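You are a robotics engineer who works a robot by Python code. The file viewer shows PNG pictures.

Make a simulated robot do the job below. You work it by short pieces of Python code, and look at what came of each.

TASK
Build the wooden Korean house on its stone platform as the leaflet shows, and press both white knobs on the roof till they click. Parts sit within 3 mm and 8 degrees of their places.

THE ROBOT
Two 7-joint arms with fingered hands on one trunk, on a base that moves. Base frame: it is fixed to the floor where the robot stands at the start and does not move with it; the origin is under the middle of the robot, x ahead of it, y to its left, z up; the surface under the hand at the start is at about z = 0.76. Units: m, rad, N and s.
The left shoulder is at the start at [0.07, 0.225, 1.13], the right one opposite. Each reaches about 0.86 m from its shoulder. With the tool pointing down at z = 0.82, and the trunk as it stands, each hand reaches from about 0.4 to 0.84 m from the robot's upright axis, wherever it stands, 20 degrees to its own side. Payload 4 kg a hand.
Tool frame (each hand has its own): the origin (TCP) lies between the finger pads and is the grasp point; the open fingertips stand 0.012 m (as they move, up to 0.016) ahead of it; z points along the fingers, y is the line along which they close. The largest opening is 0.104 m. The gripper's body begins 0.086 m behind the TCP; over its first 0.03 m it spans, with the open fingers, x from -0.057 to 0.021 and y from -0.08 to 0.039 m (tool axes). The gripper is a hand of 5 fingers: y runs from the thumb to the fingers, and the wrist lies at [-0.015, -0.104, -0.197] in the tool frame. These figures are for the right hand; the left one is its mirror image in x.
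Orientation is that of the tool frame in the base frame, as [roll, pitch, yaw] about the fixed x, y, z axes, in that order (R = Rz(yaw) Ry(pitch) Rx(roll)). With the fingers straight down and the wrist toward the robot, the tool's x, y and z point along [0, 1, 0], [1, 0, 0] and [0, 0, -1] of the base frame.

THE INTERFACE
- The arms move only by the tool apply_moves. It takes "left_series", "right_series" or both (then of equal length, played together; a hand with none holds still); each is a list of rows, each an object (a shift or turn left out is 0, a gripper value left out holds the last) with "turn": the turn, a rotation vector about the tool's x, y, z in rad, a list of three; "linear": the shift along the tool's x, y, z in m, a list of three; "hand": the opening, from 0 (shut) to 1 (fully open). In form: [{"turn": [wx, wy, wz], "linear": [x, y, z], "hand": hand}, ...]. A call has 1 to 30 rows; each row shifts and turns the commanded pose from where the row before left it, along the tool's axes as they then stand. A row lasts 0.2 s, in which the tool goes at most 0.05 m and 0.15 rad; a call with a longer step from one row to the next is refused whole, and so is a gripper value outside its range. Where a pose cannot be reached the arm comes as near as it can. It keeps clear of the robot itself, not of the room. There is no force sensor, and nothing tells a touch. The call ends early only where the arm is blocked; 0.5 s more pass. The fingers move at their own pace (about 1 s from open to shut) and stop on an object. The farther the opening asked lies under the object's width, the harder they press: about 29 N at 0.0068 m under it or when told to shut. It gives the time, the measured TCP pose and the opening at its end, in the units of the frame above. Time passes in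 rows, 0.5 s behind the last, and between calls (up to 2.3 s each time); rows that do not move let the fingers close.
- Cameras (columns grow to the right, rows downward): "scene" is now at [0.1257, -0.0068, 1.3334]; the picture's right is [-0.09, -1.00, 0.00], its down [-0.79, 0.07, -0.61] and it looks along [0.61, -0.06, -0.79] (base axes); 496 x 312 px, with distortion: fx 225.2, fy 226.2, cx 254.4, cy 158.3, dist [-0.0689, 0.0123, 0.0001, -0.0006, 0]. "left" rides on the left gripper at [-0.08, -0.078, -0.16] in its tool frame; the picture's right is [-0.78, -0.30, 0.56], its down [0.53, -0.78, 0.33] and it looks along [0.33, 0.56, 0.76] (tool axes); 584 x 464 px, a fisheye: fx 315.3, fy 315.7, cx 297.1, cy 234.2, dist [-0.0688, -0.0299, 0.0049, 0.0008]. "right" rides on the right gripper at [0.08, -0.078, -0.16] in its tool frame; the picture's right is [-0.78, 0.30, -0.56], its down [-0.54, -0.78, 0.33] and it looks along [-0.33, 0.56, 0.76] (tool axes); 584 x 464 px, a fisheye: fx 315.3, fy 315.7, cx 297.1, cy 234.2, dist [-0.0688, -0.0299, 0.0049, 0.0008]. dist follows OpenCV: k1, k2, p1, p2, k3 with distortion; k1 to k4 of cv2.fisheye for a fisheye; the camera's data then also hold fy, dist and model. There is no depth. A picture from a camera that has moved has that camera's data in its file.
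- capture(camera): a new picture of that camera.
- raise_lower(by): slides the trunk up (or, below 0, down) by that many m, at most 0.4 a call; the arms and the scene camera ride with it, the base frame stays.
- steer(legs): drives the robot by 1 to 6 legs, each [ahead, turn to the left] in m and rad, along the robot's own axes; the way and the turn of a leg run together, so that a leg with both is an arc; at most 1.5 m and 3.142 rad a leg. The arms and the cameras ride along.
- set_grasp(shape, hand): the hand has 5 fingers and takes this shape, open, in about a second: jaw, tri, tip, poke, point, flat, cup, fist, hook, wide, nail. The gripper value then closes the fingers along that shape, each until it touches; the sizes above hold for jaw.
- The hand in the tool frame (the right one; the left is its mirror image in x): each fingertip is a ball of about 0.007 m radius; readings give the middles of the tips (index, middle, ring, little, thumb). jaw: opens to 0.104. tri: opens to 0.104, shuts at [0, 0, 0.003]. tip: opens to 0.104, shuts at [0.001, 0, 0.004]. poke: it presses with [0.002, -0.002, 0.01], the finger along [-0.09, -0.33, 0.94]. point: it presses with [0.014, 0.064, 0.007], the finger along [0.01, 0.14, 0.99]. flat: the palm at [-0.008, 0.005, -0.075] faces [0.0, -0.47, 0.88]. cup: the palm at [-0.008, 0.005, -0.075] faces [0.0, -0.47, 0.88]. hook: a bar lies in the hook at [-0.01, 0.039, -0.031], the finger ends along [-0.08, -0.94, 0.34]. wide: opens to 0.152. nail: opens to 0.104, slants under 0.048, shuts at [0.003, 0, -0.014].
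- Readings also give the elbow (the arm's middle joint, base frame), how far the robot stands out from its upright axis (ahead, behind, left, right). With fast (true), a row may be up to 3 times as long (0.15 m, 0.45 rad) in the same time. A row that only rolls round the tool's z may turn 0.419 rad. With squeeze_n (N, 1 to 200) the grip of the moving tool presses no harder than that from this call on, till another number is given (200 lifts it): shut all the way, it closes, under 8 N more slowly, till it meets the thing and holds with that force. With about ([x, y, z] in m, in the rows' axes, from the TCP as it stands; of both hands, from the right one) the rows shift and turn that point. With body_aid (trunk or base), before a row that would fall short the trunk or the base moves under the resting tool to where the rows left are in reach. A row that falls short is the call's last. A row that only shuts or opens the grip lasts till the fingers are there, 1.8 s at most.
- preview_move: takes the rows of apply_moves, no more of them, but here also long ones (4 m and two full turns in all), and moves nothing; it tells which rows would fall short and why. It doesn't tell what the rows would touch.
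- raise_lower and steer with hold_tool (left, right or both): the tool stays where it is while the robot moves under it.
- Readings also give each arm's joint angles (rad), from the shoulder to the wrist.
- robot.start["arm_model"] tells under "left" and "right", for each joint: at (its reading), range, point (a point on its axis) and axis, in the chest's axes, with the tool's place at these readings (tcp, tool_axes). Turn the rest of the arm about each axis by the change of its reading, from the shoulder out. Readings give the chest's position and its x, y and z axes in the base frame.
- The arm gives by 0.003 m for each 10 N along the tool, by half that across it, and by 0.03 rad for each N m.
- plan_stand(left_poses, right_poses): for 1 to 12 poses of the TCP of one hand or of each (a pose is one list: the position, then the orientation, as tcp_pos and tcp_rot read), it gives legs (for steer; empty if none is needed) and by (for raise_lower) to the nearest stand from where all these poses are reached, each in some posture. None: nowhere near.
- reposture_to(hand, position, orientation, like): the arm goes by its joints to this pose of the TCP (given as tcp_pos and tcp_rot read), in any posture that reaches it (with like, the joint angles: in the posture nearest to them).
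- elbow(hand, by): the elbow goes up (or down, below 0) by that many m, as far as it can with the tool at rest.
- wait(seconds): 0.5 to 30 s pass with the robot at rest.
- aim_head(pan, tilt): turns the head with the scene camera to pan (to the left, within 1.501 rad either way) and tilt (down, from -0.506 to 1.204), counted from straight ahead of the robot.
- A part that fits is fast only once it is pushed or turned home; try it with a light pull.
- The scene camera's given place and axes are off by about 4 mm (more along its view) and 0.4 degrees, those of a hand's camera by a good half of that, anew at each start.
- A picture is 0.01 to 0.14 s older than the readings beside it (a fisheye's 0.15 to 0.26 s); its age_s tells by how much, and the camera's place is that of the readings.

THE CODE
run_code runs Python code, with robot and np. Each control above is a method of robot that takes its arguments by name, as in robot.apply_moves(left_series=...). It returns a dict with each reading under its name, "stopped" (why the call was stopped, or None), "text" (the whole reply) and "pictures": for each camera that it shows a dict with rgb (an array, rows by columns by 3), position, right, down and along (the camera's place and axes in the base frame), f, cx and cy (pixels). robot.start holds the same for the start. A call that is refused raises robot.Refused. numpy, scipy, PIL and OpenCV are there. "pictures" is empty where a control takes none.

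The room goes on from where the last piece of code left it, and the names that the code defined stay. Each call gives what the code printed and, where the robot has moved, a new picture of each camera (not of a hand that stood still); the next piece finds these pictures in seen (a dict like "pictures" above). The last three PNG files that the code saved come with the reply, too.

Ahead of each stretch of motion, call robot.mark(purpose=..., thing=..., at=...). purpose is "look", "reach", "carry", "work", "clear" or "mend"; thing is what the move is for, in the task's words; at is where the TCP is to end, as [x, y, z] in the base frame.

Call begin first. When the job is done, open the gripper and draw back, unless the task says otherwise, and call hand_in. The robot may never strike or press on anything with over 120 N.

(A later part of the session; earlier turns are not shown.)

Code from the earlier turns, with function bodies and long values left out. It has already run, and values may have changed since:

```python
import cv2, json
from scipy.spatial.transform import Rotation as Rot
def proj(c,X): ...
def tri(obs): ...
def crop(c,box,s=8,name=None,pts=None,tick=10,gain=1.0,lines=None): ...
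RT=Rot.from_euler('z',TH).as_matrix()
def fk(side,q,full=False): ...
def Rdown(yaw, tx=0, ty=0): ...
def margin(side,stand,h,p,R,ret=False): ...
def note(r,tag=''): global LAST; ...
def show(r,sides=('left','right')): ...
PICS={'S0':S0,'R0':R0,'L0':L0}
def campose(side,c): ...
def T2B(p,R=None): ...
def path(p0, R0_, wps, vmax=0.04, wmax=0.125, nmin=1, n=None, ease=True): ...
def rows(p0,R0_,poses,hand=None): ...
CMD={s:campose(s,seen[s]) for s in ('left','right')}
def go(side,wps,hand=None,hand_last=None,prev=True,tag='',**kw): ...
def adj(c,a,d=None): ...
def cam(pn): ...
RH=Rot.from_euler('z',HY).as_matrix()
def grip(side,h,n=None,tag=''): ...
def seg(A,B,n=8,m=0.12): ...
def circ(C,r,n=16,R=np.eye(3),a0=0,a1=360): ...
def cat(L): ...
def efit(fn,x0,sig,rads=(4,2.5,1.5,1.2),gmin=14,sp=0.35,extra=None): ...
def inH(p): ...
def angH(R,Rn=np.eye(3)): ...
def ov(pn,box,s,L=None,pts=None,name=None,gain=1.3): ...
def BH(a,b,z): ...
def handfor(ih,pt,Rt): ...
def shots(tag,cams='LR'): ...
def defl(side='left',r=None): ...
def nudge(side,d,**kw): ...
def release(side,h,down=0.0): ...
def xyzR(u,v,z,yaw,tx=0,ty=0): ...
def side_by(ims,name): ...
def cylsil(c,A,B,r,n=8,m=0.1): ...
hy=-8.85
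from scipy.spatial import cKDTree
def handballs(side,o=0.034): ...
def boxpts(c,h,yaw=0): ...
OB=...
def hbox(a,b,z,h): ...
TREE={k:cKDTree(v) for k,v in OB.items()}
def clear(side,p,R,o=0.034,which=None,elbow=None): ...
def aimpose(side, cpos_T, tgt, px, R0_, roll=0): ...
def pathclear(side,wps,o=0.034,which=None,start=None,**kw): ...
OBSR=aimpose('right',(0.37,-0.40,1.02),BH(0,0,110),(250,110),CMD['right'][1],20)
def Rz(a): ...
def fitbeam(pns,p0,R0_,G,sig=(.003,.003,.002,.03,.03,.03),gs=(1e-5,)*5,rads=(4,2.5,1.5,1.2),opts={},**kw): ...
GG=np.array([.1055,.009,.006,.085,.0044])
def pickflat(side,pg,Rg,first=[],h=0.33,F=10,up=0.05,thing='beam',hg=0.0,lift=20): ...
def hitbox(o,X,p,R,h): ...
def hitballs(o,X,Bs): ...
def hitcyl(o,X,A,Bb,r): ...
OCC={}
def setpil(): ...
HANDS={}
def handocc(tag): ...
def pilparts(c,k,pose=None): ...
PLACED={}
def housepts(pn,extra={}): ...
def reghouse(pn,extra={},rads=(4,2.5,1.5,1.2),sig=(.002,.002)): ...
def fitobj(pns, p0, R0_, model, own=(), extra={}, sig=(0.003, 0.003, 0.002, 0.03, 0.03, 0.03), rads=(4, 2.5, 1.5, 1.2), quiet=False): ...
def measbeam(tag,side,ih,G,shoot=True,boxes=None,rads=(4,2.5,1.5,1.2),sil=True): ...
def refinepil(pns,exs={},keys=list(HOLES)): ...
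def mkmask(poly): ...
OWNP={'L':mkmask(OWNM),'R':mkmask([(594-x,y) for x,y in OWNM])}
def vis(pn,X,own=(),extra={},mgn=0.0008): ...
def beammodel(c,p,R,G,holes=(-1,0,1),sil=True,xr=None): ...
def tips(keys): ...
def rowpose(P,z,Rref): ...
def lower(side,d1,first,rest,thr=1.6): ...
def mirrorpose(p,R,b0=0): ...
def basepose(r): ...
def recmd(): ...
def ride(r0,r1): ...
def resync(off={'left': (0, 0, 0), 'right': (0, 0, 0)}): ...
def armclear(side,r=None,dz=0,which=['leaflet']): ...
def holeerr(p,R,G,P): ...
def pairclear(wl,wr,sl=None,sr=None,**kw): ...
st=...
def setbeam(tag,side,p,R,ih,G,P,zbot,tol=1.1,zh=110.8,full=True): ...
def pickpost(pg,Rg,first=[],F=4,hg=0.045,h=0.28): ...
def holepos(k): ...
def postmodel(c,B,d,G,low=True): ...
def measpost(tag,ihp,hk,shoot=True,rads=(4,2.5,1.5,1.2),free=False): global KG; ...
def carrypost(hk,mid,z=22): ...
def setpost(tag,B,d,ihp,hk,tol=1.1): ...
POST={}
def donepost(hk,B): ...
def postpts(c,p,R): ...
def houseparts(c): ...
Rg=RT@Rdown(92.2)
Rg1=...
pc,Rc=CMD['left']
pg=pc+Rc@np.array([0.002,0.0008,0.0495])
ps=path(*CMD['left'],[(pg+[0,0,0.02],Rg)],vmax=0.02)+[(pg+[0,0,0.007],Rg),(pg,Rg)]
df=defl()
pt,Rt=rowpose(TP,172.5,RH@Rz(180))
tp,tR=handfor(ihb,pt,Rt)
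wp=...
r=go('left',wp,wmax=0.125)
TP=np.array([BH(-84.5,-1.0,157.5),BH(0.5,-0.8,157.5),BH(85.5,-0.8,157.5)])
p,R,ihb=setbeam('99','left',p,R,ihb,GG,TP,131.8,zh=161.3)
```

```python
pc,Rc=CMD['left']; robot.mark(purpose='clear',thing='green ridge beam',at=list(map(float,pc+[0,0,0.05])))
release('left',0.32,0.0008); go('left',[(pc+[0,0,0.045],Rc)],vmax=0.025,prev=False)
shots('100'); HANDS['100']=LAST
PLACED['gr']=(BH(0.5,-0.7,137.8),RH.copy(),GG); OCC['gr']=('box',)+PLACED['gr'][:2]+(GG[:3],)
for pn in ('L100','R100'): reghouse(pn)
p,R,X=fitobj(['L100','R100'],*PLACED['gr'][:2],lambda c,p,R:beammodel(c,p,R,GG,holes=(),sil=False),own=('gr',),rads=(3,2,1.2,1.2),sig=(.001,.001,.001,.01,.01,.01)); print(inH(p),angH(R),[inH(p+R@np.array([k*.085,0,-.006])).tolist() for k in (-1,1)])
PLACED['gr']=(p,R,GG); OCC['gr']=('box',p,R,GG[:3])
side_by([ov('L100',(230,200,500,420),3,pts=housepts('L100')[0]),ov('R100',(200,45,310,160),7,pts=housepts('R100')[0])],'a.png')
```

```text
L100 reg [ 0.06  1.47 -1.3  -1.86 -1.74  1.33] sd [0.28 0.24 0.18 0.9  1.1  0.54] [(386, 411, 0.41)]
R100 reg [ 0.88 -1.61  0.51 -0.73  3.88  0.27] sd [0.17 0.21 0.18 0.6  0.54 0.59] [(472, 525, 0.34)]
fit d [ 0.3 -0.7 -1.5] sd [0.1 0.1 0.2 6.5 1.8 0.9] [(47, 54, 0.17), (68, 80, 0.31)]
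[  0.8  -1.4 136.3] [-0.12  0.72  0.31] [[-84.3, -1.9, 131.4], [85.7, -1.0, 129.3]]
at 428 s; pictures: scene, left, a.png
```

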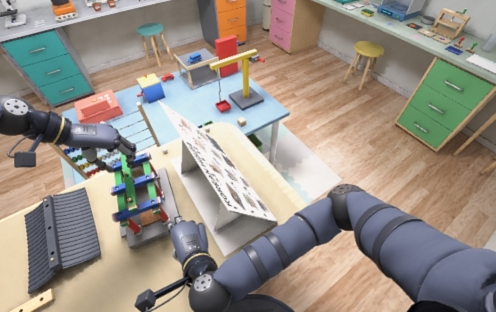

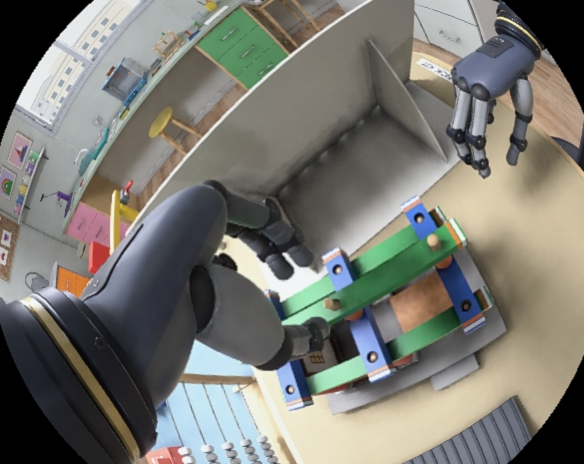

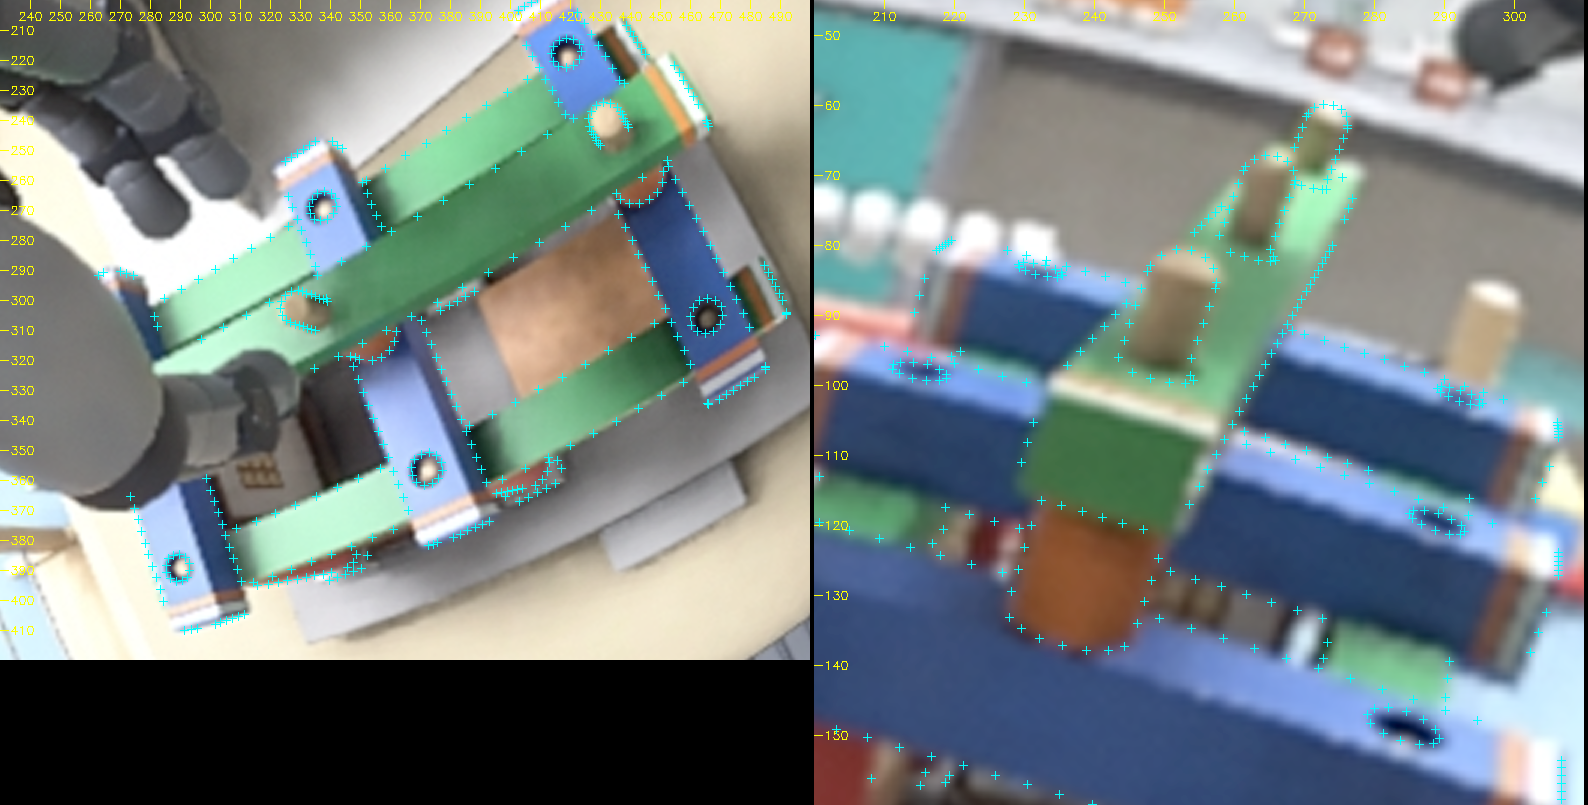

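```python
PLACED['gr']=(BH(0.7,-1.1,137.6),RH@Rz(0.2),GG); OCC['gr']=('box',)+PLACED['gr'][:2]+(GG[:3],)
for pn in ('L49','L85','L86'): PICS[pn]['mask']=None
ims=[ov('L49',(350,140,450,240),8,gain=2.0),ov('L86',(320,35,450,130),6,gain=2.0)]
side_by(ims,'a.png')
side_by([ov('R74',(0,85,150,230),6,gain=1.8),ov('L86',(190,35,330,130),5,gain=2.0)],'b.png')
```

```text
at 428 s; pictures: a.png, b.png
```

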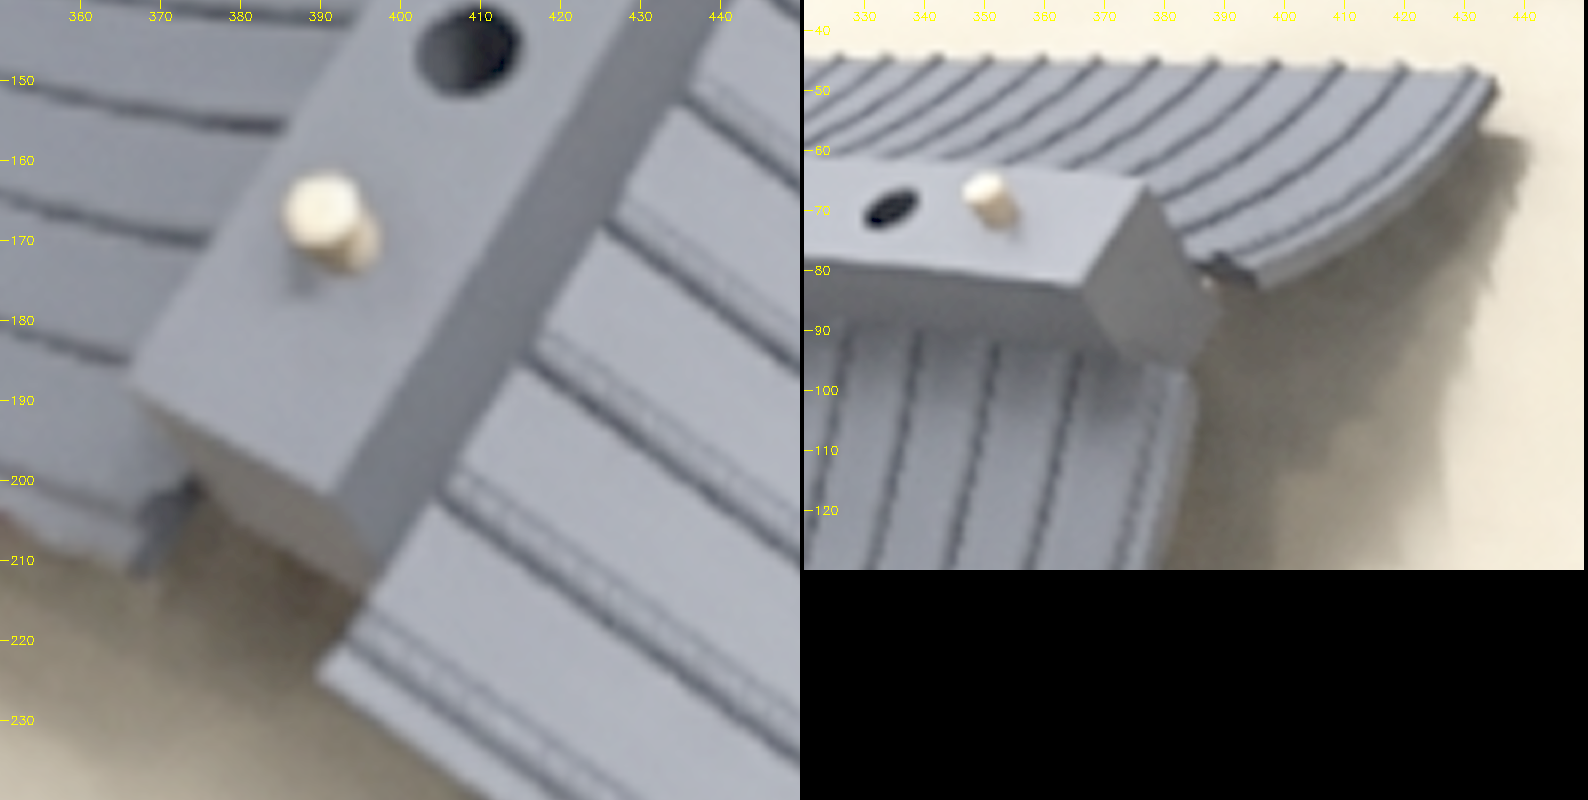

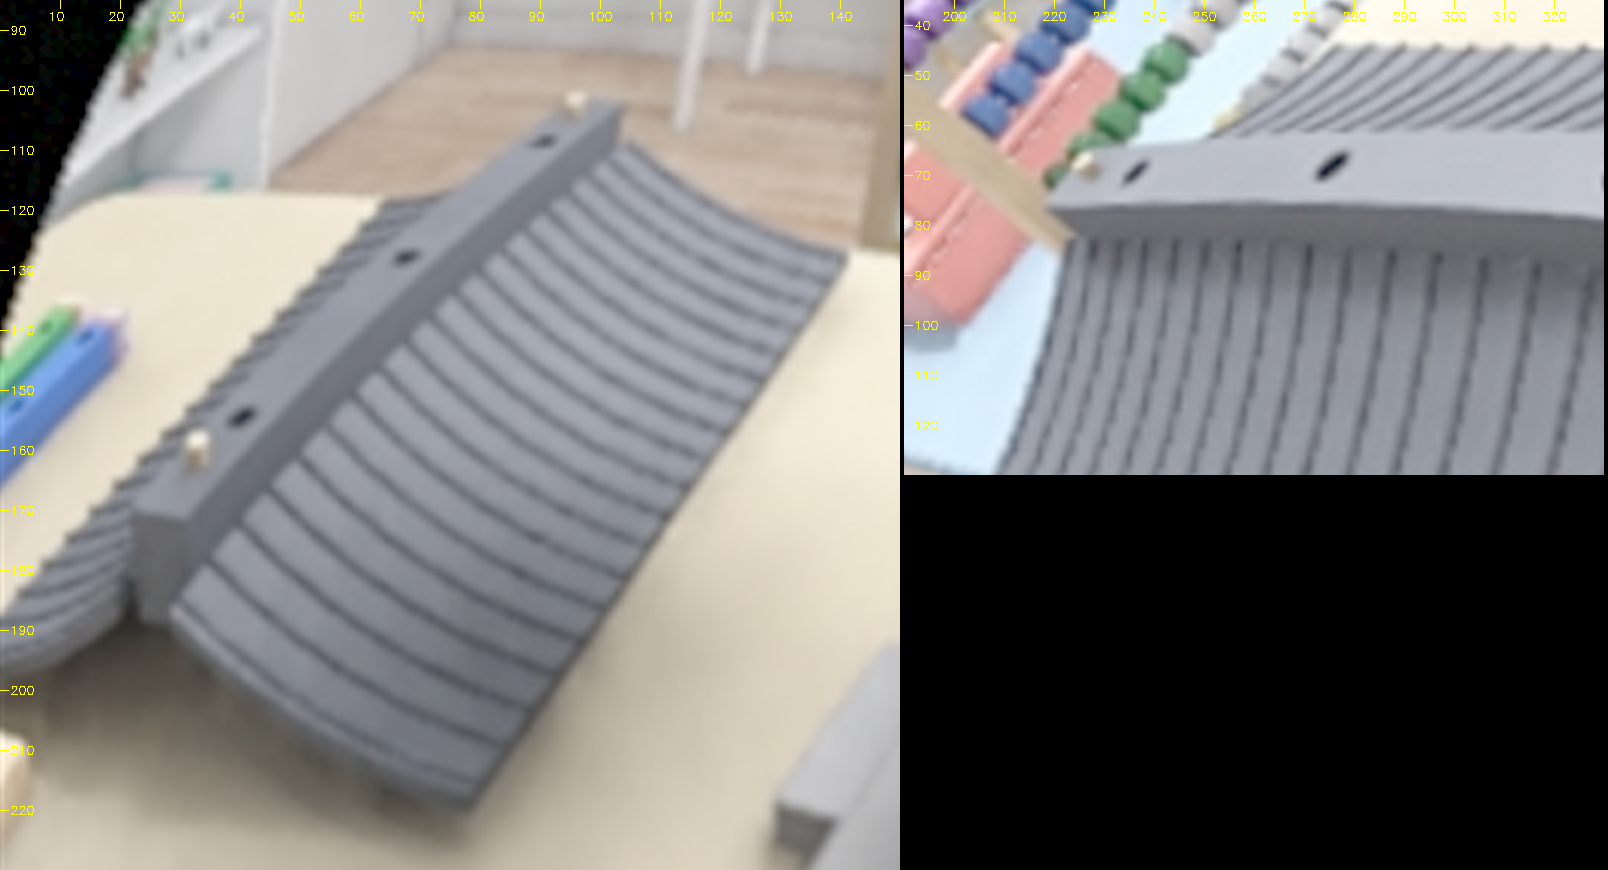

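```python
KEY={'top_nr':[('L49',(391.3,201)),('L86',(376.5,64.5)),('R74',(31,171))],'top_nl':[('L49',(366,188.5)),('L86',(366,82.3)),('R74',(22,170))],
'bot_nl':[('L86',(383,98)),('R74',(23.5,189))],'eave_nr':[('L49',(497,301)),('L86',(435,48.5)),('R74',(79,219))],'eave_nl':[('L49',(311,183)),('L86',(348,204))],
'slope_nr':[('L49',(389.5,224)),('L86',(395,79)),('R74',(28.5,186))],'peg_n':[('L49',(390.5,166.3)),('L86',(350,66)),('R74',(33,158))],'hole_n':[('L49',(408.5,146.3)),('L86',(334.5,69.7)),('R74',(40.3,154.3))],
'hole_m':[('L49',(455,69)),('L86',(275.7,68)),('R74',(67.7,127.8))],'hole_f':[('L49',(479,23)),('L86',(236,69.3)),('R74',(90.3,108.3))],'peg_f':[('L49',(481,11)),('L86',(226,67.3)),('R74',(96,101.3))],'top_fr':[('L49',(494,12)),('R74',(103.7,102.3))]}
KX={}
for k,o in KEY.items():
    X,res=tri([(cam(p),uv) for p,uv in o]); KX[k]=X; print(k,np.round(RT.T@X*1e3,1),[r.tolist() for r in res])
```

```text
top_nr [ 628.1 -162.4  827. ] [[1.4, -0.0], [0.4, 0.3], [-0.4, -0.3]]
top_nl [ 628.  -141.2  826.1] [[1.7, -0.1], [0.3, 0.1], [-0.6, -0.2]]
bot_nl [ 624.4 -145.6  801.5] [[1.2, 1.0], [0.3, -0.9]]
eave_nr [ 618.2 -249.2  779.1] [[1.9, 0.4], [0.5, 0.7], [-0.8, -0.5]]
eave_nl [618.7 -54.1 780.6] [[0.0, 0.5], [-0.6, -0.1]]
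slope_nr [ 617.5 -162.3  811.6] [[1.7, 0.3], [-0.3, -0.2], [-0.7, 0.1]]
peg_n [ 646.6 -152.1  833.1] [[1.6, -0.3], [0.2, -0.0], [-0.6, 0.0]]
hole_n [ 667.5 -151.6  826.9] [[1.6, -0.2], [0.4, 0.2], [-0.6, -0.2]]
hole_m [ 752.4 -152.1  826.5] [[1.4, -0.4], [0.6, 0.4], [-0.6, -0.2]]
hole_f [ 836.8 -152.3  827. ] [[0.8, -0.5], [0.7, 0.5], [-0.4, -0.3]]
peg_f [ 857.3 -152.7  832.9] [[1.2, -0.4], [0.4, 0.4], [-0.7, -0.1]]
top_fr [ 882.5 -160.2  822. ] [[0.4, -0.3], [-0.4, 0.3]]
at 428 s; pictures: none, as the robot has not moved
```

```python
RG=dict(hl=.1247,hw=.0107,H=.024,hr=.0046,pa=.1055,pr=.003,ph=.0065,sl=.1345,ew=.0975,ez=-.0468,sz=-.015)
def roofmodel(c,p,R,G=None,eaves=True):
    G=G or RG; q=R.T@(c['position']-p); L=[]; hl,hw,H=G['hl'],G['hw'],G['H']; P=lambda *v:p+R@np.array(v)
    for s in (-1,1):
        L.append(seg(P(-hl,s*hw,0),P(hl,s*hw,0),30,0.02))
        L.append(seg(P(s*hl,-hw,0),P(s*hl,hw,0),6,0.15))
        if s*q[0]>hl:
            L+=[seg(P(s*hl,t*hw,0),P(s*hl,t*hw,G['sz']),4,0.15) for t in (-1,1)]+[seg(P(s*hl,-hw,-H),P(s*hl,hw,-H),6,0.2)]
        if eaves: L.append(seg(P(-G['sl'],s*G['ew'],G['ez']),P(G['sl'],s*G['ew'],G['ez']),24,0.03))
    if q[2]>0.05: L+=[circ(P(k*.085,0,0),G['hr'],14,R) for k in (-1,0,1)]
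    for s in (-1,1):
        A=P(s*G['pa'],0,0); L+=cylsil(c,A,A+R[:,2]*G['ph'],G['pr'],3,0.25)
    return L
Rg=RT@Rdown(-90.2); pg=T2B([0.7525,-0.152,0.8227])
robot.mark(purpose='reach',thing='roof',at=list(map(float,pg)))
OB['up']=np.vstack([OB['up'],hbox(0,0,138,(106,9,6))]); TREE['up']=cKDTree(OB['up'])
wp=[xyzR(0.71,-0.33,0.995,-96),xyzR(0.745,-0.18,0.93,-91),(pg+[0,0,0.05],Rg)]
print(pathclear('left',wp,0.036,['house','up','roof0']))
r=go('left',wp,hand=0.36)
if r:
    show(r,('left',)); shots('101'); HANDS['101']=LAST; defl()
    pr,Rr,X=fitobj(['L101'],T2B([0.7525,-0.152,0.8267]),RT@Rz(-0.2),lambda c,p,R:roofmodel(c,p,R,eaves=False),sig=(.004,.004,.001,.005,.005,.02),rads=(5,3,2,1.2))
    ph,Rh=campose('left',PICS['L101']); rel=Rh.T@(pr-ph); print(RT.T@pr,angH(Rr)[2]+hy,rel)
    ov('L101',(180,100,584,464),3,pts=np.vstack([X['L101'],cat(roofmodel(cam('L101'),pr,Rr))[0]]),name='a.png',gain=1.8)
```

```text
{'up': (20, (-8, 25, 4), 0.06), 'roof0': (38, (-8, 25, 4), 0.97)}
PREVIEW left hand would fall short: row 10 (row 10: joint 1, 5 at its end (1 is at the shoulder); short by 0.016 m and 0.0 rad; another posture of the arm reaches the last pose; with body_aid the robot looks for a place from which the rows are in reach)
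left fingertips at the last pose, as now bent (base frame): [[0.759, 0.098, 0.867], [0.775, 0.104, 0.868], [0.78, 0.138, 0.926], [0.791, 0.143, 0.933], [0.75, 0.145, 0.868]]
at 428 s; pictures: scene
```

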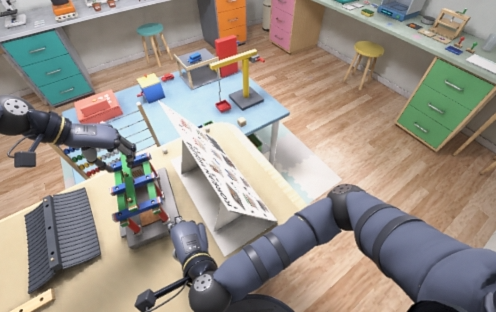

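```python
q0=np.array(LAST['left_joint angles']); print(q0)
A=np.array(LAST['chest axes']).T; cp=np.array(LAST['chest position'])
for tgt in ([0.7525,-0.152,0.90],[0.7525,-0.152,0.95]):
    m=margin('left',st,1.252,tgt,Rdown(-90.2),True); q1=m[1]; print(np.round(q1,2),round(m[0],2))
    for t in np.linspace(0,1,9):
        p_,R_,pts,axs=fk('left',q0+(q1-q0)*t,True); pT=RT.T@(A@p_+cp); RT_=RT.T@A@R_; el=RT.T@(A@pts[3]+cp)
        print(round(t,2),np.round(pT,3),'tilt',int(np.degrees(np.arccos(-RT_[2,2]))),np.round(el,2),clear('left',pT,RT_,0.036,['house','up','roof0','leaflet'],elbow=el))
for wp2 in ([xyzR(0.71,-0.33,0.995,-96),xyzR(0.745,-0.18,0.93,-91),(pg+[0,0,0.05],Rg),(pg,Rg)],[xyzR(0.66,-0.30,0.995,-80),xyzR(0.68,-0.14,0.93,-60),(pg+[0,0,0.05],Rg),(pg,Rg)],[xyzR(0.70,-0.30,1.0,-70),xyzR(0.74,-0.17,0.93,-40),(pg+[0,0,0.05],Rg),(pg,Rg)]):
    ps=path(*CMD['left'],wp2); print(len(ps),robot.preview_move(left_series=rows(*CMD['left'],ps))['text'].split('\n')[0][:220])
```

```text
[-0.915  2.058  0.522  1.763  2.487 -0.7   -1.183]
[ 0.16  1.35 -0.34  1.14  2.11 -1.29 -1.61] 0.72
0.0 [ 0.691 -0.426  0.999] tilt 0 [ 0.55 -0.11  1.34] {'up': (28, (-8, 25, 4))}
0.12 [ 0.732 -0.367  1.011] tilt 3 [ 0.53 -0.08  1.33] {'up': (49, (-8, 25, 4))}
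0.25 [ 0.759 -0.308  1.016] tilt 6 [ 0.51 -0.05  1.32] {}
0.38 [ 0.773 -0.255  1.014] tilt 8 [ 0.49 -0.03  1.31] {}
0.5 [ 0.778 -0.209  1.002] tilt 8 [ 0.48 -0.02  1.28] {}
0.62 [ 0.776 -0.175  0.982] tilt 7 [ 0.47 -0.01  1.26] {}
0.75 [ 0.77  -0.155  0.956] tilt 5 [ 0.46 -0.01  1.23] {}
0.88 [ 0.763 -0.148  0.927] tilt 2 [ 0.47 -0.01  1.2 ] {}
Traceback (most recent call last):
  File "code159", line 7, in <module>
    print(round(t,2),np.round(pT,3),'tilt',int(np.degrees(np.arccos(-RT_[2,2]))),np.round(el,2),clear('left',pT,RT_,0.036,['house','up','roof0','leaflet'],elbow=el))
                                           ~~~^^^^^^^^^^^^^^^^^^^^^^^^^^^^^^^^^^
ValueError: cannot convert float NaN to integer
at 428 s; pictures: none, as the robot has not moved
```

```python
tgt=T2B([0.7525,-0.152,0.885]); q1=margin('left',st,1.252,RT.T@tgt,Rdown(-90.2),True)[1]; print(np.round(q1,2))
r=note(robot.reposture_to(hand='left',position=[float(v) for v in tgt],orientation=[float(v) for v in Rot.from_matrix(Rg).as_euler('xyz')],like=[float(v) for v in q1]))
CMD['left']=(tgt,Rg); show(r,('left',)); shots('101'); HANDS['101']=LAST; defl()
pr,Rr,X=fitobj(['L101'],T2B([0.7525,-0.152,0.8267]),RT@Rz(-0.2),lambda c,p,R:roofmodel(c,p,R,eaves=False),sig=(.004,.004,.001,.005,.005,.02),rads=(5,3,2,1.2))
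ph,Rh=campose('left',PICS['L101']); rel=Rh.T@(pr-ph); print(RT.T@pr,angH(Rr)[2]+hy,rel)
ov('L101',(180,100,584,464),3,pts=np.vstack([X['L101'],cat(roofmodel(cam('L101'),pr,Rr))[0]]),name='a.png',gain=1.8);
```

```text
[ 0.2   1.33 -0.4   1.11  2.11 -1.27 -1.64]
left [0.7575, 0.1225, 0.8858] T [ 0.7522 -0.1519  0.8858] [3.139, 0.001, 0.355] 0.035 q [0.173, 1.342, -0.389, 1.121, 2.131, -1.265, -1.639] elb [ 0.472 -0.026  1.171]
t 430.9 [0.2665, -0.3805, -0.145] [0.2682, -0.383, 1.2497]
defl(H) mm [-0.5 -0.3  0.5] rot [-1.9  1.7 -0. ]
fit d [ 0.2 -1.  -0.3] sd [0.1 0.1 0.3 4.8 3.  1.5] [(72, 79, 0.22)]
[ 0.7525467  -0.15300298  0.82636186] -0.3200000000000003 [0.00158008 0.00021965 0.05785954]
at 431 s; pictures: scene, left, a.png
```

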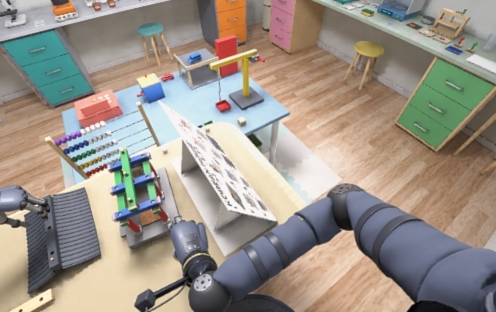

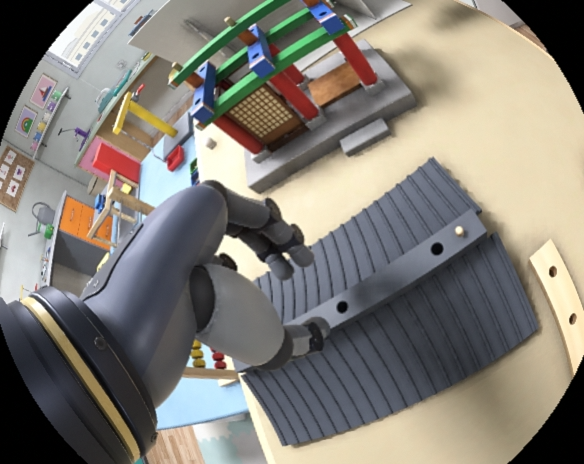

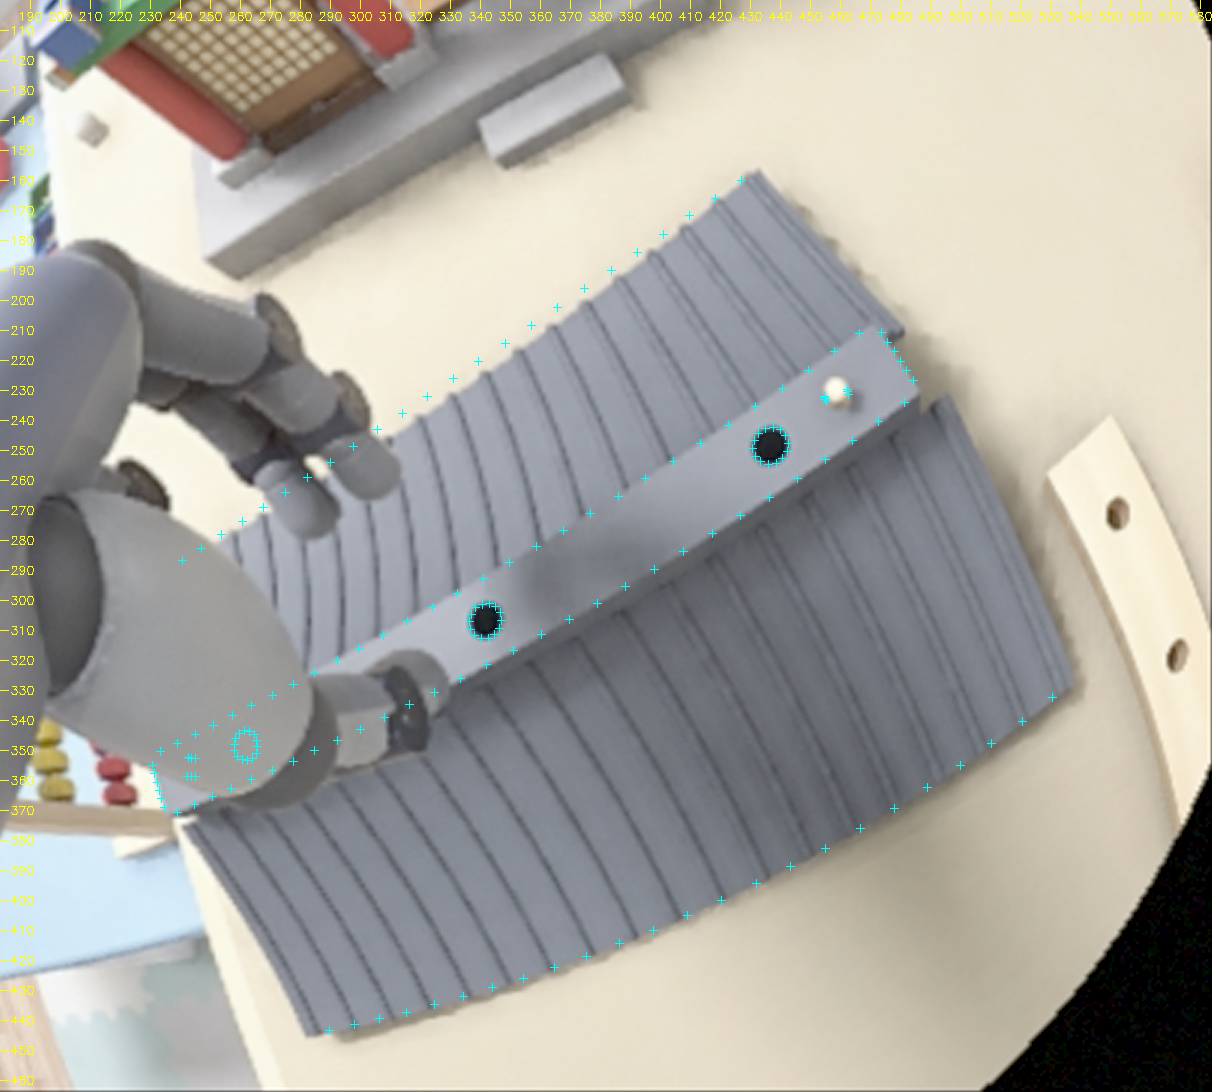

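```python
pc,Rc=CMD['left']; pg=pc+Rc@np.array([0.0014,0.0002,0.0615])
ps=path(*CMD['left'],[(pg+[0,0,0.02],Rg)],vmax=0.02)+[(pg+[0,0,0.007],Rg),(pg,Rg)]
r=note(robot.apply_moves(left_series=rows(*CMD['left'],ps))); CMD['left']=ps[-1]; df=defl()
if df[2]<2.3 and not r['stopped']:
    grip('left',0.07,16); defl()
    robot.mark(purpose='carry',thing='roof',at=list(map(float,BH(0,0,164))))
    nudge('left',[0,0,24],vmax=0.01); shots('102'); HANDS['102']=LAST; print(LAST['left_opening'],LAST['left_fingertips']); defl()
    ph,Rh=campose('left',PICS['L102']); ft=np.array(LAST['left_fingertips']); yc=(ft[0,1]+ft[1,1])/4+ft[4,1]/2
    p,R,X=fitobj(['L102'],ph+Rh@np.array([0,yc+0.0007,-0.0035]),Rr,lambda c,p,R:roofmodel(c,p,R,eaves=False),rads=(7,4,2,1.2),sig=(.003,.003,.001,.03,.015,.04))
    ihr=(Rh.T@(p-ph),Rh.T@R); print(ihr[0],np.degrees(Rot.from_matrix(ihr[1]@np.diag([1,-1,-1])).as_rotvec()))
    ov('L102',(150,100,584,464),3,pts=np.vstack([X['L102'],cat(roofmodel(cam('L102'),p,R))[0]]),name='a.png',gain=1.8)
```

```text
defl(H) mm [-0.5 -0.7  0.1] rot [-1.9  1.7 -0. ]
open 0.0197 [[-0.0085, 0.016, 0.0042], [0.0085, 0.016, 0.0026], [0.0254, -0.0069, -0.0616], [0.0364, -0.0082, -0.0674], [0.0006, -0.0151, 0.0022]]
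defl(H) mm [-0.4 -1.   0.1] rot [-2.9  1.6 -0. ]
0.0193 [[-0.0085, 0.016, 0.0042], [0.0085, 0.016, 0.0026], [0.0244, -0.0035, -0.0659], [0.0365, -0.0059, -0.0713], [0.0006, -0.0151, 0.0022]]
defl(H) mm [ 0.2 -0.2  0.4] rot [-1.9  1.7 -0. ]
fit d [-0.5 -0.  -0.9] sd [0.1 0.1 0.3 9.5 5.6 2.3] [(69, 83, 0.15)]
[-0.00049415  0.00112266 -0.00255753] [-3.05053061  0.27752431 -0.21324379]
at 436 s; pictures: scene, left, a.png
```

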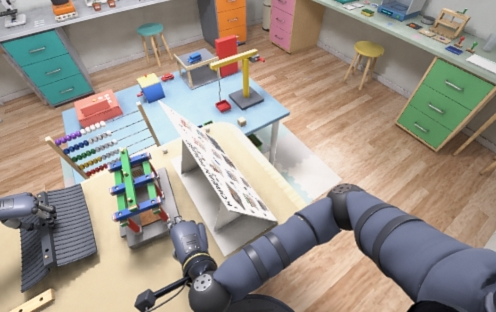

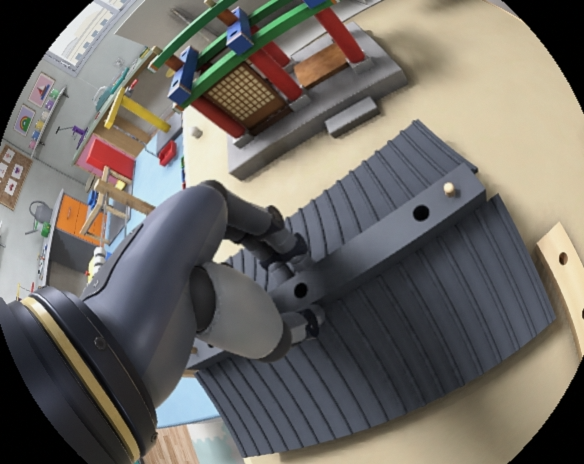

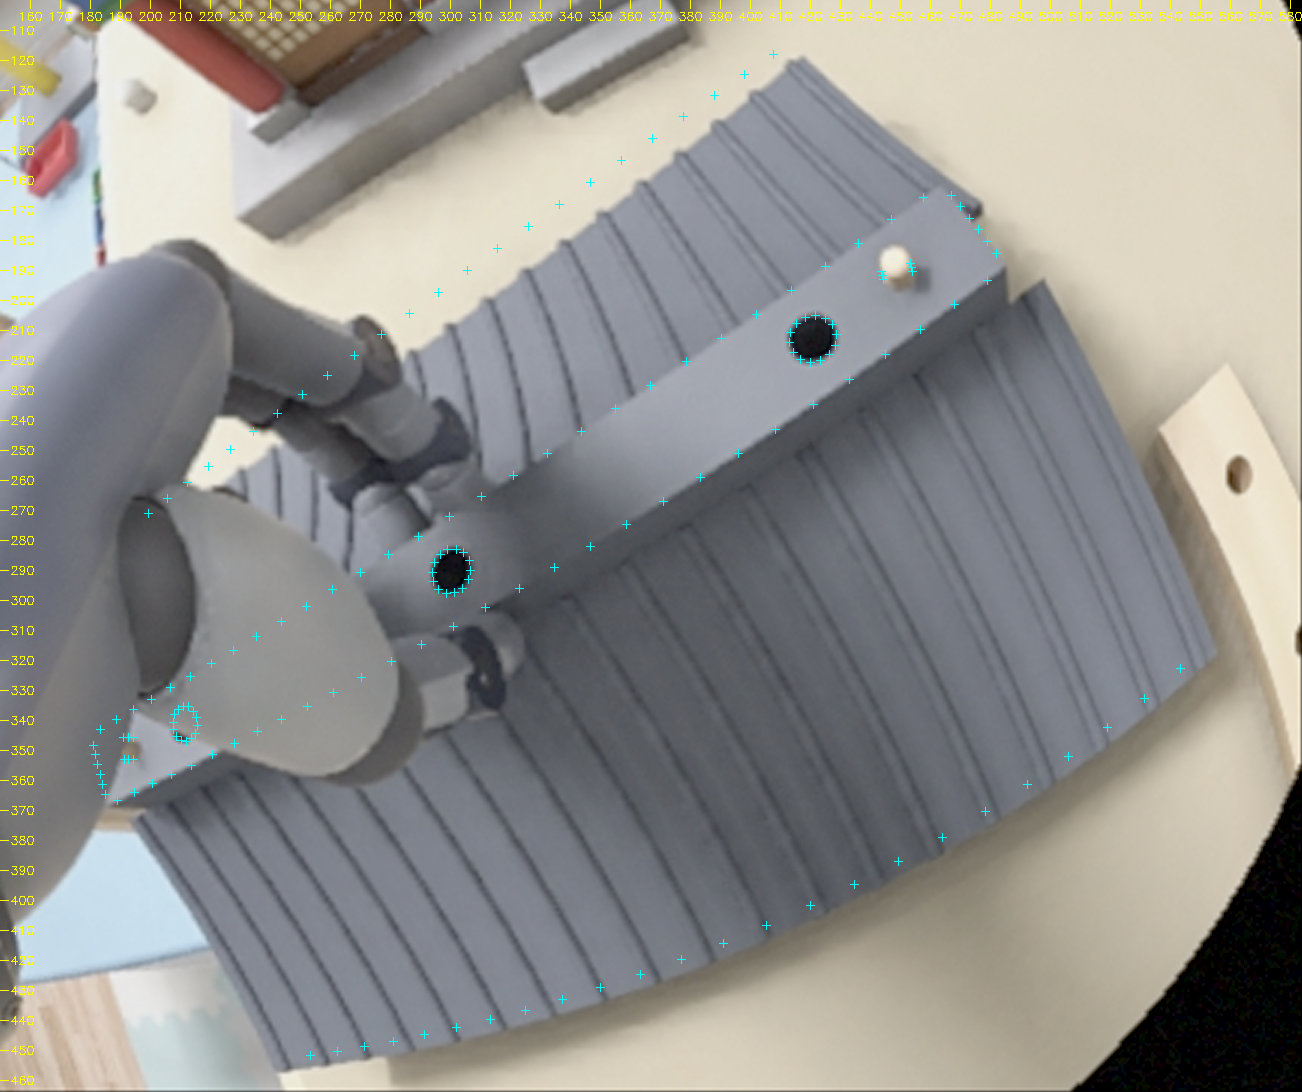

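```python
RS0=np.array([-.0155,-.054,1.4e-2,.007,.0045,.0975,.1345,2.5e-2,.024,.0107,.1247])  # z0, ze, c/100, lift, thick, ew, sl, n/100, H, hw, hl
def rsurf(S,x,t,s,under=0):
    z0,ze,c,lift,th,ew,sl,n=S[:8]; c*=100;n*=100; x=np.asarray(x,float);t=np.asarray(t,float); x,t=np.broadcast_arrays(x,t)
    return np.stack([x*sl,s*(0.0107+t*(ew-0.0107)),z0+(ze-z0)*(c*t+(1-c)*t*t)+lift*t*t*np.abs(x)**n-under*th],-1)
def curve(F,u):
    X=F(u); T_=F(u+1e-3)-X; return X,T_/np.linalg.norm(T_,axis=1)[:,None]
def rooflocal(q,S):
    L=[]; H,hw,hl=S[8:]; tt=np.linspace(.1,.94,12); xx=np.linspace(-.95,.95,30)
    for s in (-1,1):
        L.append(seg((-hl,s*hw,0),(hl,s*hw,0),30,0.02)); L.append(seg((s*hl,-hw,0),(s*hl,hw,0),6,0.15))
        if s*q[0]>hl: L+=[seg((s*hl,t*hw,0),(s*hl,t*hw,-.013),4,0.15) for t in (-1,1)]+[seg((s*hl,-hw,-H),(s*hl,hw,-H),6,0.2)]
        out=s*q[1]>S[5]+0.01; slope_vis=(q[2]+0.03)>-s*q[1]*0.5
        if slope_vis: L.append(curve(lambda x:rsurf(S,x,1.,s,1 if out else 0),xx))
        for e in (-1,1):
            if e*q[0]>S[6]+0.01: L.append(curve(lambda t:rsurf(S,e*1.,t,s,1),tt))
            elif slope_vis: L.append(curve(lambda t:rsurf(S,e*1.,t,s,0),tt))
    if q[2]>0.05: L+=[circ((k*.085,0,0),.0046,14) for k in (-1,0,1)]
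    for s in (-1,1):
        A=np.array([s*.1055,0,0]); L+=cylsil({'position':q},A,A+[0,0,.0065],.003,3,0.25)
    return cat(L)
RSH=RS0.copy()
def roofmodel(c,p,R):
    X,Tn=rooflocal(R.T@(c['position']-p),RSH); return [(p+X@R.T,Tn@R.T)]
for t_,r_ in (('49',None),('85',None),('86',None)): pass
pns=['L101','L49','L85','L86','R74']; HANDS.setdefault('49',HANDS['101'])
pr0,Rr0=T2B([0.7525,-0.1525,0.8265]),RT@Rz(-0.25)
c0={pn:cam(pn) for pn in pns}; q0={pn:Rr0.T@(c0[pn]['position']-pr0) for pn in pns}; ms={}
for pn in pns:
    X=pr0+rooflocal(q0[pn],RS0)[0]@Rr0.T; uv=proj(c0[pn],X).round().astype(int); ms[pn]=cv2.dilate(OWNP[pn[0]],np.ones((21,21),np.uint8))[np.clip(uv[:,1],0,463),np.clip(uv[:,0],0,583)]==0
def fn(x):
    out=[]
    for i,pn in enumerate(pns):
        X,Tn=rooflocal(q0[pn],x[:11]); out.append((adj(c0[pn],np.zeros(9),x[11+6*i:][:6]),pr0+X[ms[pn]]@Rr0.T,Tn[ms[pn]]@Rr0.T))
    return out
x,sd,info=efit(fn,np.r_[RS0,np.zeros(30)],np.r_[.002,.003,.002,.003,.001,.002,.002,.007,.002,.0005,.001,([.0015]*3+[.003]*3)*5],(4,3,2,1.5,1.2),gmin=10)
RSH=x[:11]; print(np.round(RSH*1e3,1),np.round(sd[:11]*1e3,1),info); print(np.round(x[11:].reshape(-1,6)*1e3,1))
o=fn(x); side_by([crop(o[0][0],(230,150,550,460),3,pts=o[0][1],gain=1.8),crop(o[4][0],(0,90,150,230),5,pts=o[4][1],gain=1.8)],'a.png')
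side_by([crop(o[1][0],(300,0,580,310),3,pts=o[1][1],gain=1.8),crop(o[3][0],(190,30,450,215),3,pts=o[3][1],gain=1.8)],'b.png')
```

```text
[-15.9 -54.3  13.8   9.2   0.3  98.4 134.6  23.5  27.8  11.  124.7] [0.3 0.2 0.2 0.2 0.2 0.1 0.1 1.3 0.2 0.  0.1] [(147, 154, 0.15), (235, 248, 0.08), (245, 248, 0.16), (244, 248, 0.18), (228, 248, 0.09)]
[[-0.4 -0.1  0.4  3.2 -1.2 -0. ]
 [ 0.5 -1.   0.9 -4.4 -3.2 -0.6]
 [-0.6 -0.2 -1.   1.7  0.1 -0.5]
 [ 0.8 -1.5 -0.2  2.3  2.8  1.4]
 [-0.8  2.5 -1.9  0.1 -5.7 -1.2]]
at 436 s; pictures: a.png, b.png
```

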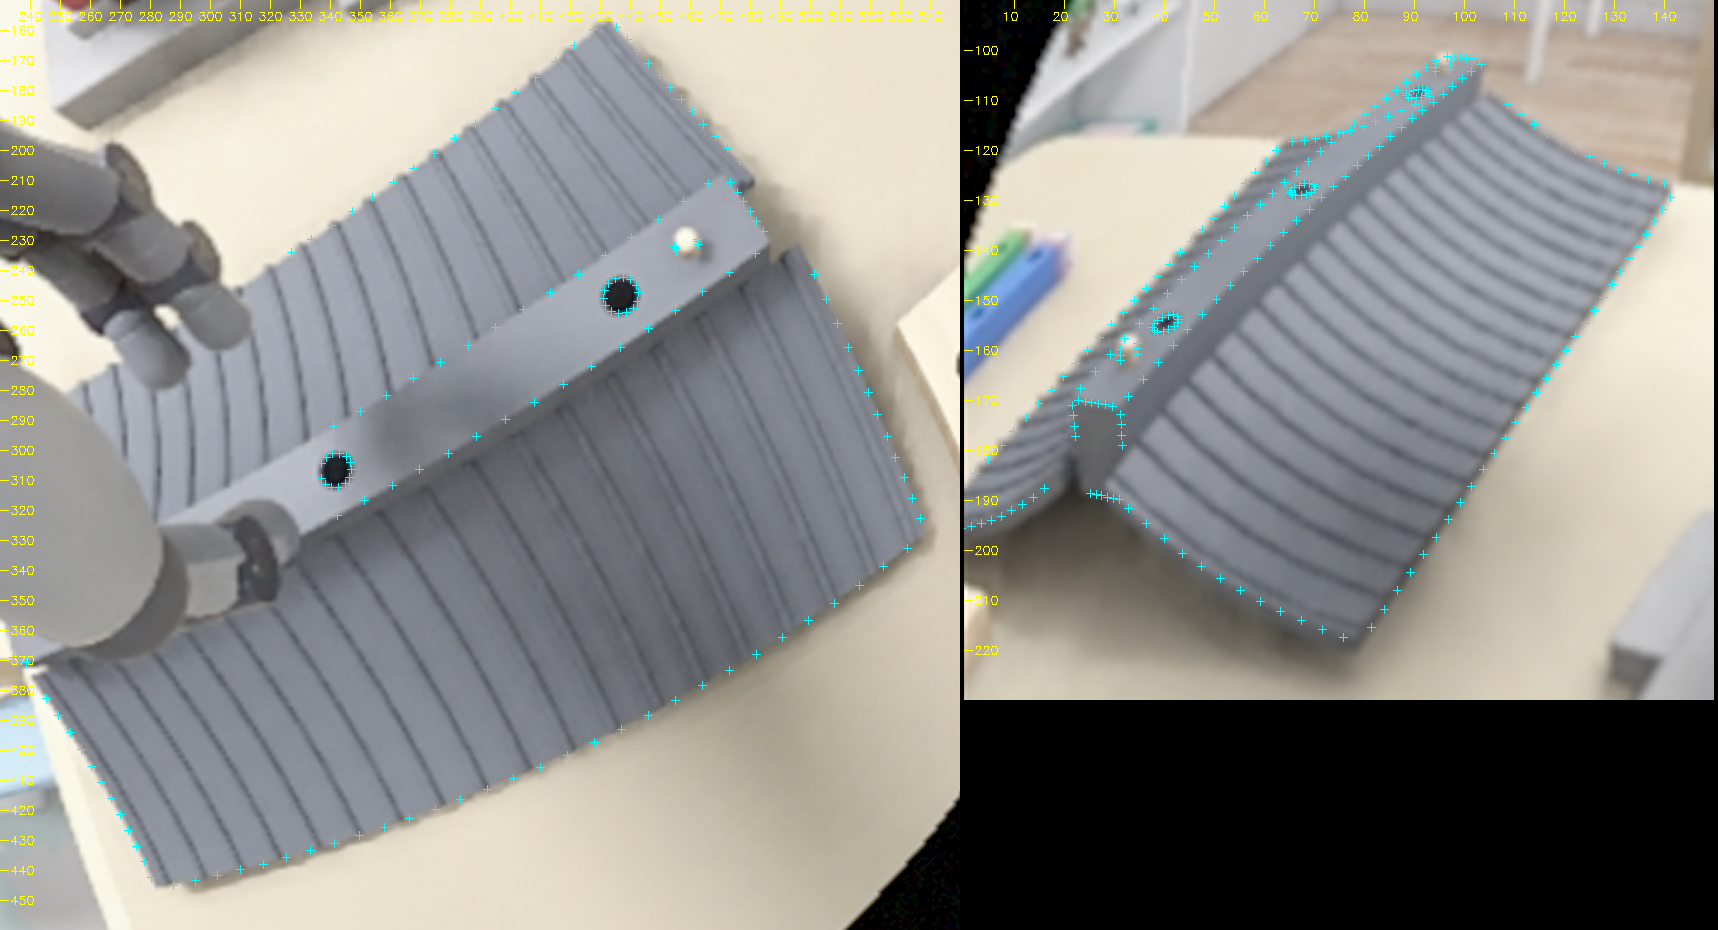

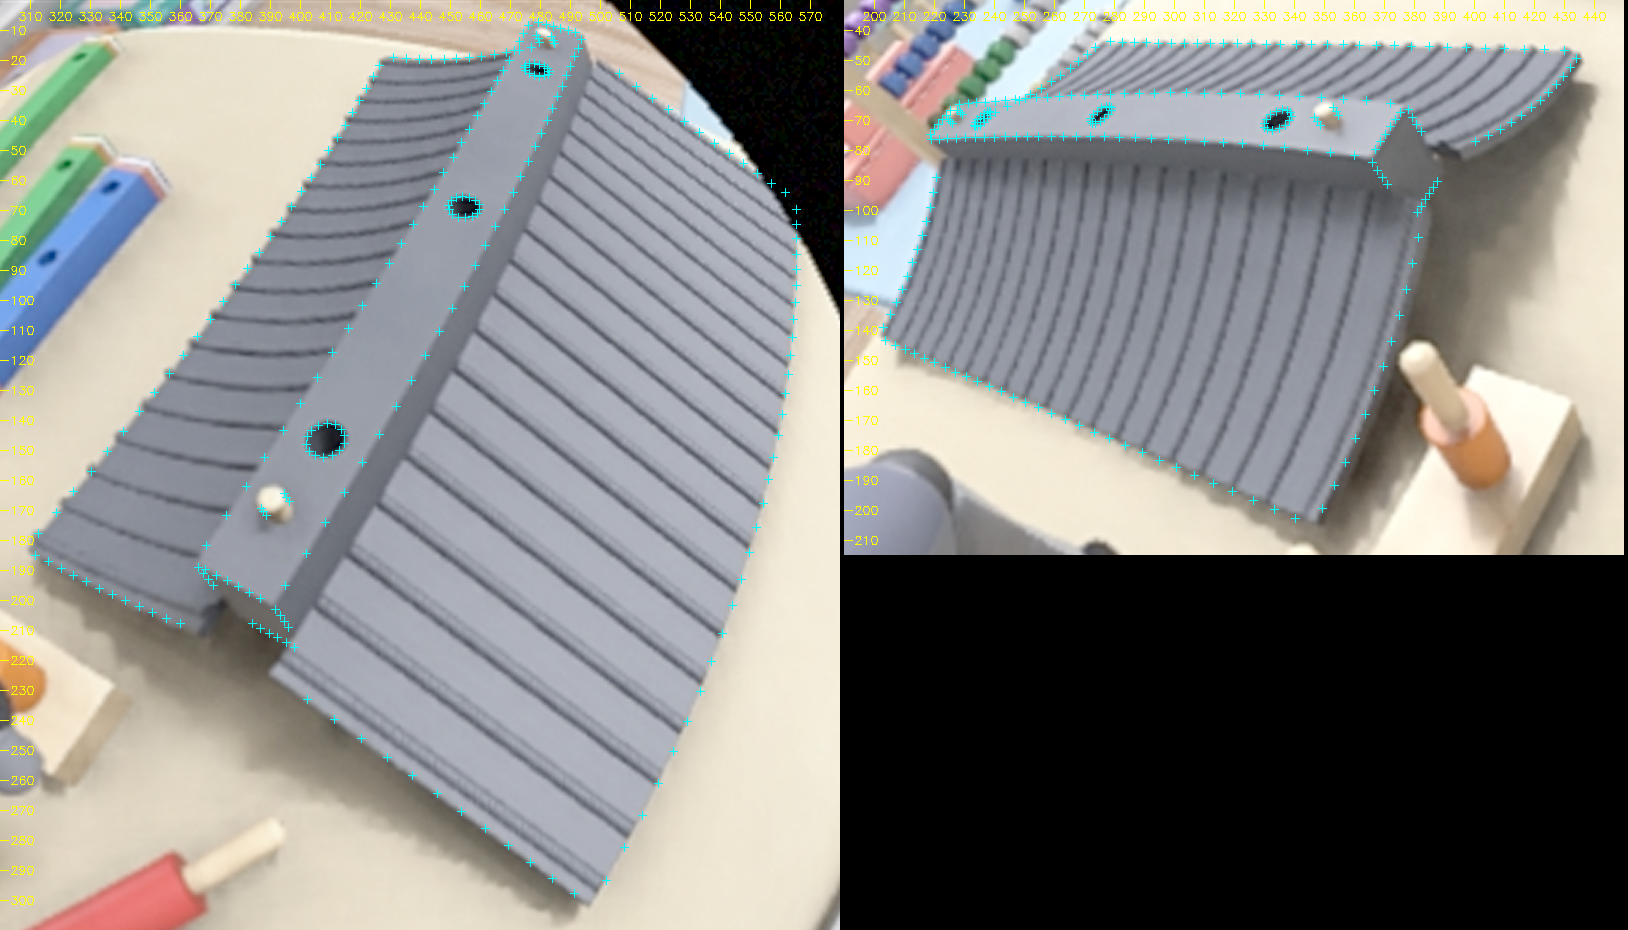

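```python
ph,Rh=campose('left',PICS['L102'])
p,R,X=fitobj(['L102'],ph+Rh@np.array([-0.0005,0.001,-0.003]),Rr,roofmodel,rads=(5,3,2,1.2),sig=(.002,.002,.002,.03,.015,.03))
ihr=(Rh.T@(p-ph),Rh.T@R); print(ihr[0],np.degrees(Rot.from_matrix(ihr[1]@np.diag([1,-1,-1])).as_rotvec()))
gx,gt=np.meshgrid(np.linspace(-1,1,60),np.linspace(0,1,22)); RP=np.vstack([rsurf(np.r_[RSH[:4],.0045,RSH[5:]],gx.ravel(),gt.ravel(),s,u) for s in (-1,1) for u in (0,1)]+[boxpts((0,0,-.014),(.125,.011,.014))])
TP=np.array([BH(-84.3,-1.4,157.5),BH(0.6,-1.0,157.5),BH(85.6,-0.8,157.5)])
pt,Rt=rowpose(TP,195,RH); tp,tR=handfor(ihr,pt,Rt)
wp=[xyzR(0.745,-0.16,0.95,-91),xyzR(0.725,-0.23,1.03,-94),xyzR(0.70,-0.37,1.048,-98),(tp+[0,0,0.028]+RH@np.array([0,0.006,0]),tR),(tp,tR)]
hb=handballs('right',0.031); RBal=RT.T@OBSR[0]+hb[:,:3]@(RT.T@OBSR[1]).T
def roofclear(q,Q):
    P=(q+Q@ihr[0]+RP@(Q@ihr[1]).T)@RT; o={k:int(TREE[k].query(P)[0].min()*1e3) for k in ('up','blues','leaflet')}; o['rhand']=int((cKDTree(P).query(RBal)[0]-hb[:,3]).min()*1e3); return o
for q,Q in path(*CMD['left'],wp,vmax=0.03)[6:]+[(tp-[0,0,0.023],tR)]: print(np.round(RT.T@q,3),roofclear(q,Q))
```

```text
fit d [-0.3 -0.1 -0.1] sd [0.1 0.1 0.1 0.9 0.9 0.6] [(143, 165, 0.17)]
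[-0.00078258  0.00107873 -0.00287   ] [ 0.41302912  0.79247385 -0.44243972]
[ 0.73  -0.213  1.021] {'up': 98, 'blues': 67, 'leaflet': 271, 'rhand': 185}
[ 0.723 -0.239  1.032] {'up': 77, 'blues': 62, 'leaflet': 245, 'rhand': 164}
[ 0.717 -0.267  1.038] {'up': 54, 'blues': 63, 'leaflet': 217, 'rhand': 141}
[ 0.712 -0.296  1.043] {'up': 31, 'blues': 67, 'leaflet': 187, 'rhand': 120}
[ 0.707 -0.325  1.046] {'up': 21, 'blues': 70, 'leaflet': 158, 'rhand': 99}
[ 0.702 -0.354  1.048] {'up': 28, 'blues': 72, 'leaflet': 127, 'rhand': 81}
[ 0.698 -0.384  1.046] {'up': 38, 'blues': 71, 'leaflet': 97, 'rhand': 67}
[ 0.695 -0.411  1.037] {'up': 40, 'blues': 65, 'leaflet': 67, 'rhand': 57}
[ 0.693 -0.425  1.012] {'up': 18, 'blues': 46, 'leaflet': 49, 'rhand': 45}
[ 0.693 -0.426  1.   ] {'up': 7, 'blues': 35, 'leaflet': 46, 'rhand': 40}
[ 0.693 -0.426  0.977] {'up': 0, 'blues': 13, 'leaflet': 43, 'rhand': 29}
at 436 s; pictures: none, as the robot has not moved
```

```python
r=go('left',wp,vmax=0.028)
if r:
    show(r,('left',)); shots('103'); HANDS['103']=LAST; defl(); print(LAST['left_opening'])
    ph,Rh=campose('left',PICS['L103']); p,R=ph+Rh@ihr[0],Rh@ihr[1]
    side_by([ov('R103',(80,0,420,280),4,pts=cat(roofmodel(cam('R103'),p,R))[0],gain=1.6)],'a.png')
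```

```text
left [0.7986, -0.1554, 0.9996] T [ 0.6929 -0.4264  0.9996] [3.132, 0.012, 0.203] 0.0192 q [0.606, 1.03, -0.436, 1.74, 1.642, -1.412, -0.796] elb [ 0.524 -0.103  1.116]
t 440.0 [0.2665, -0.3805, -0.145] [0.2685, -0.3831, 1.2501]
defl(H) mm [ 0.1  0.5 -0.6] rot [-2.3 -1.8  2.2]
0.0192
at 440 s; pictures: scene, left, a.png
```

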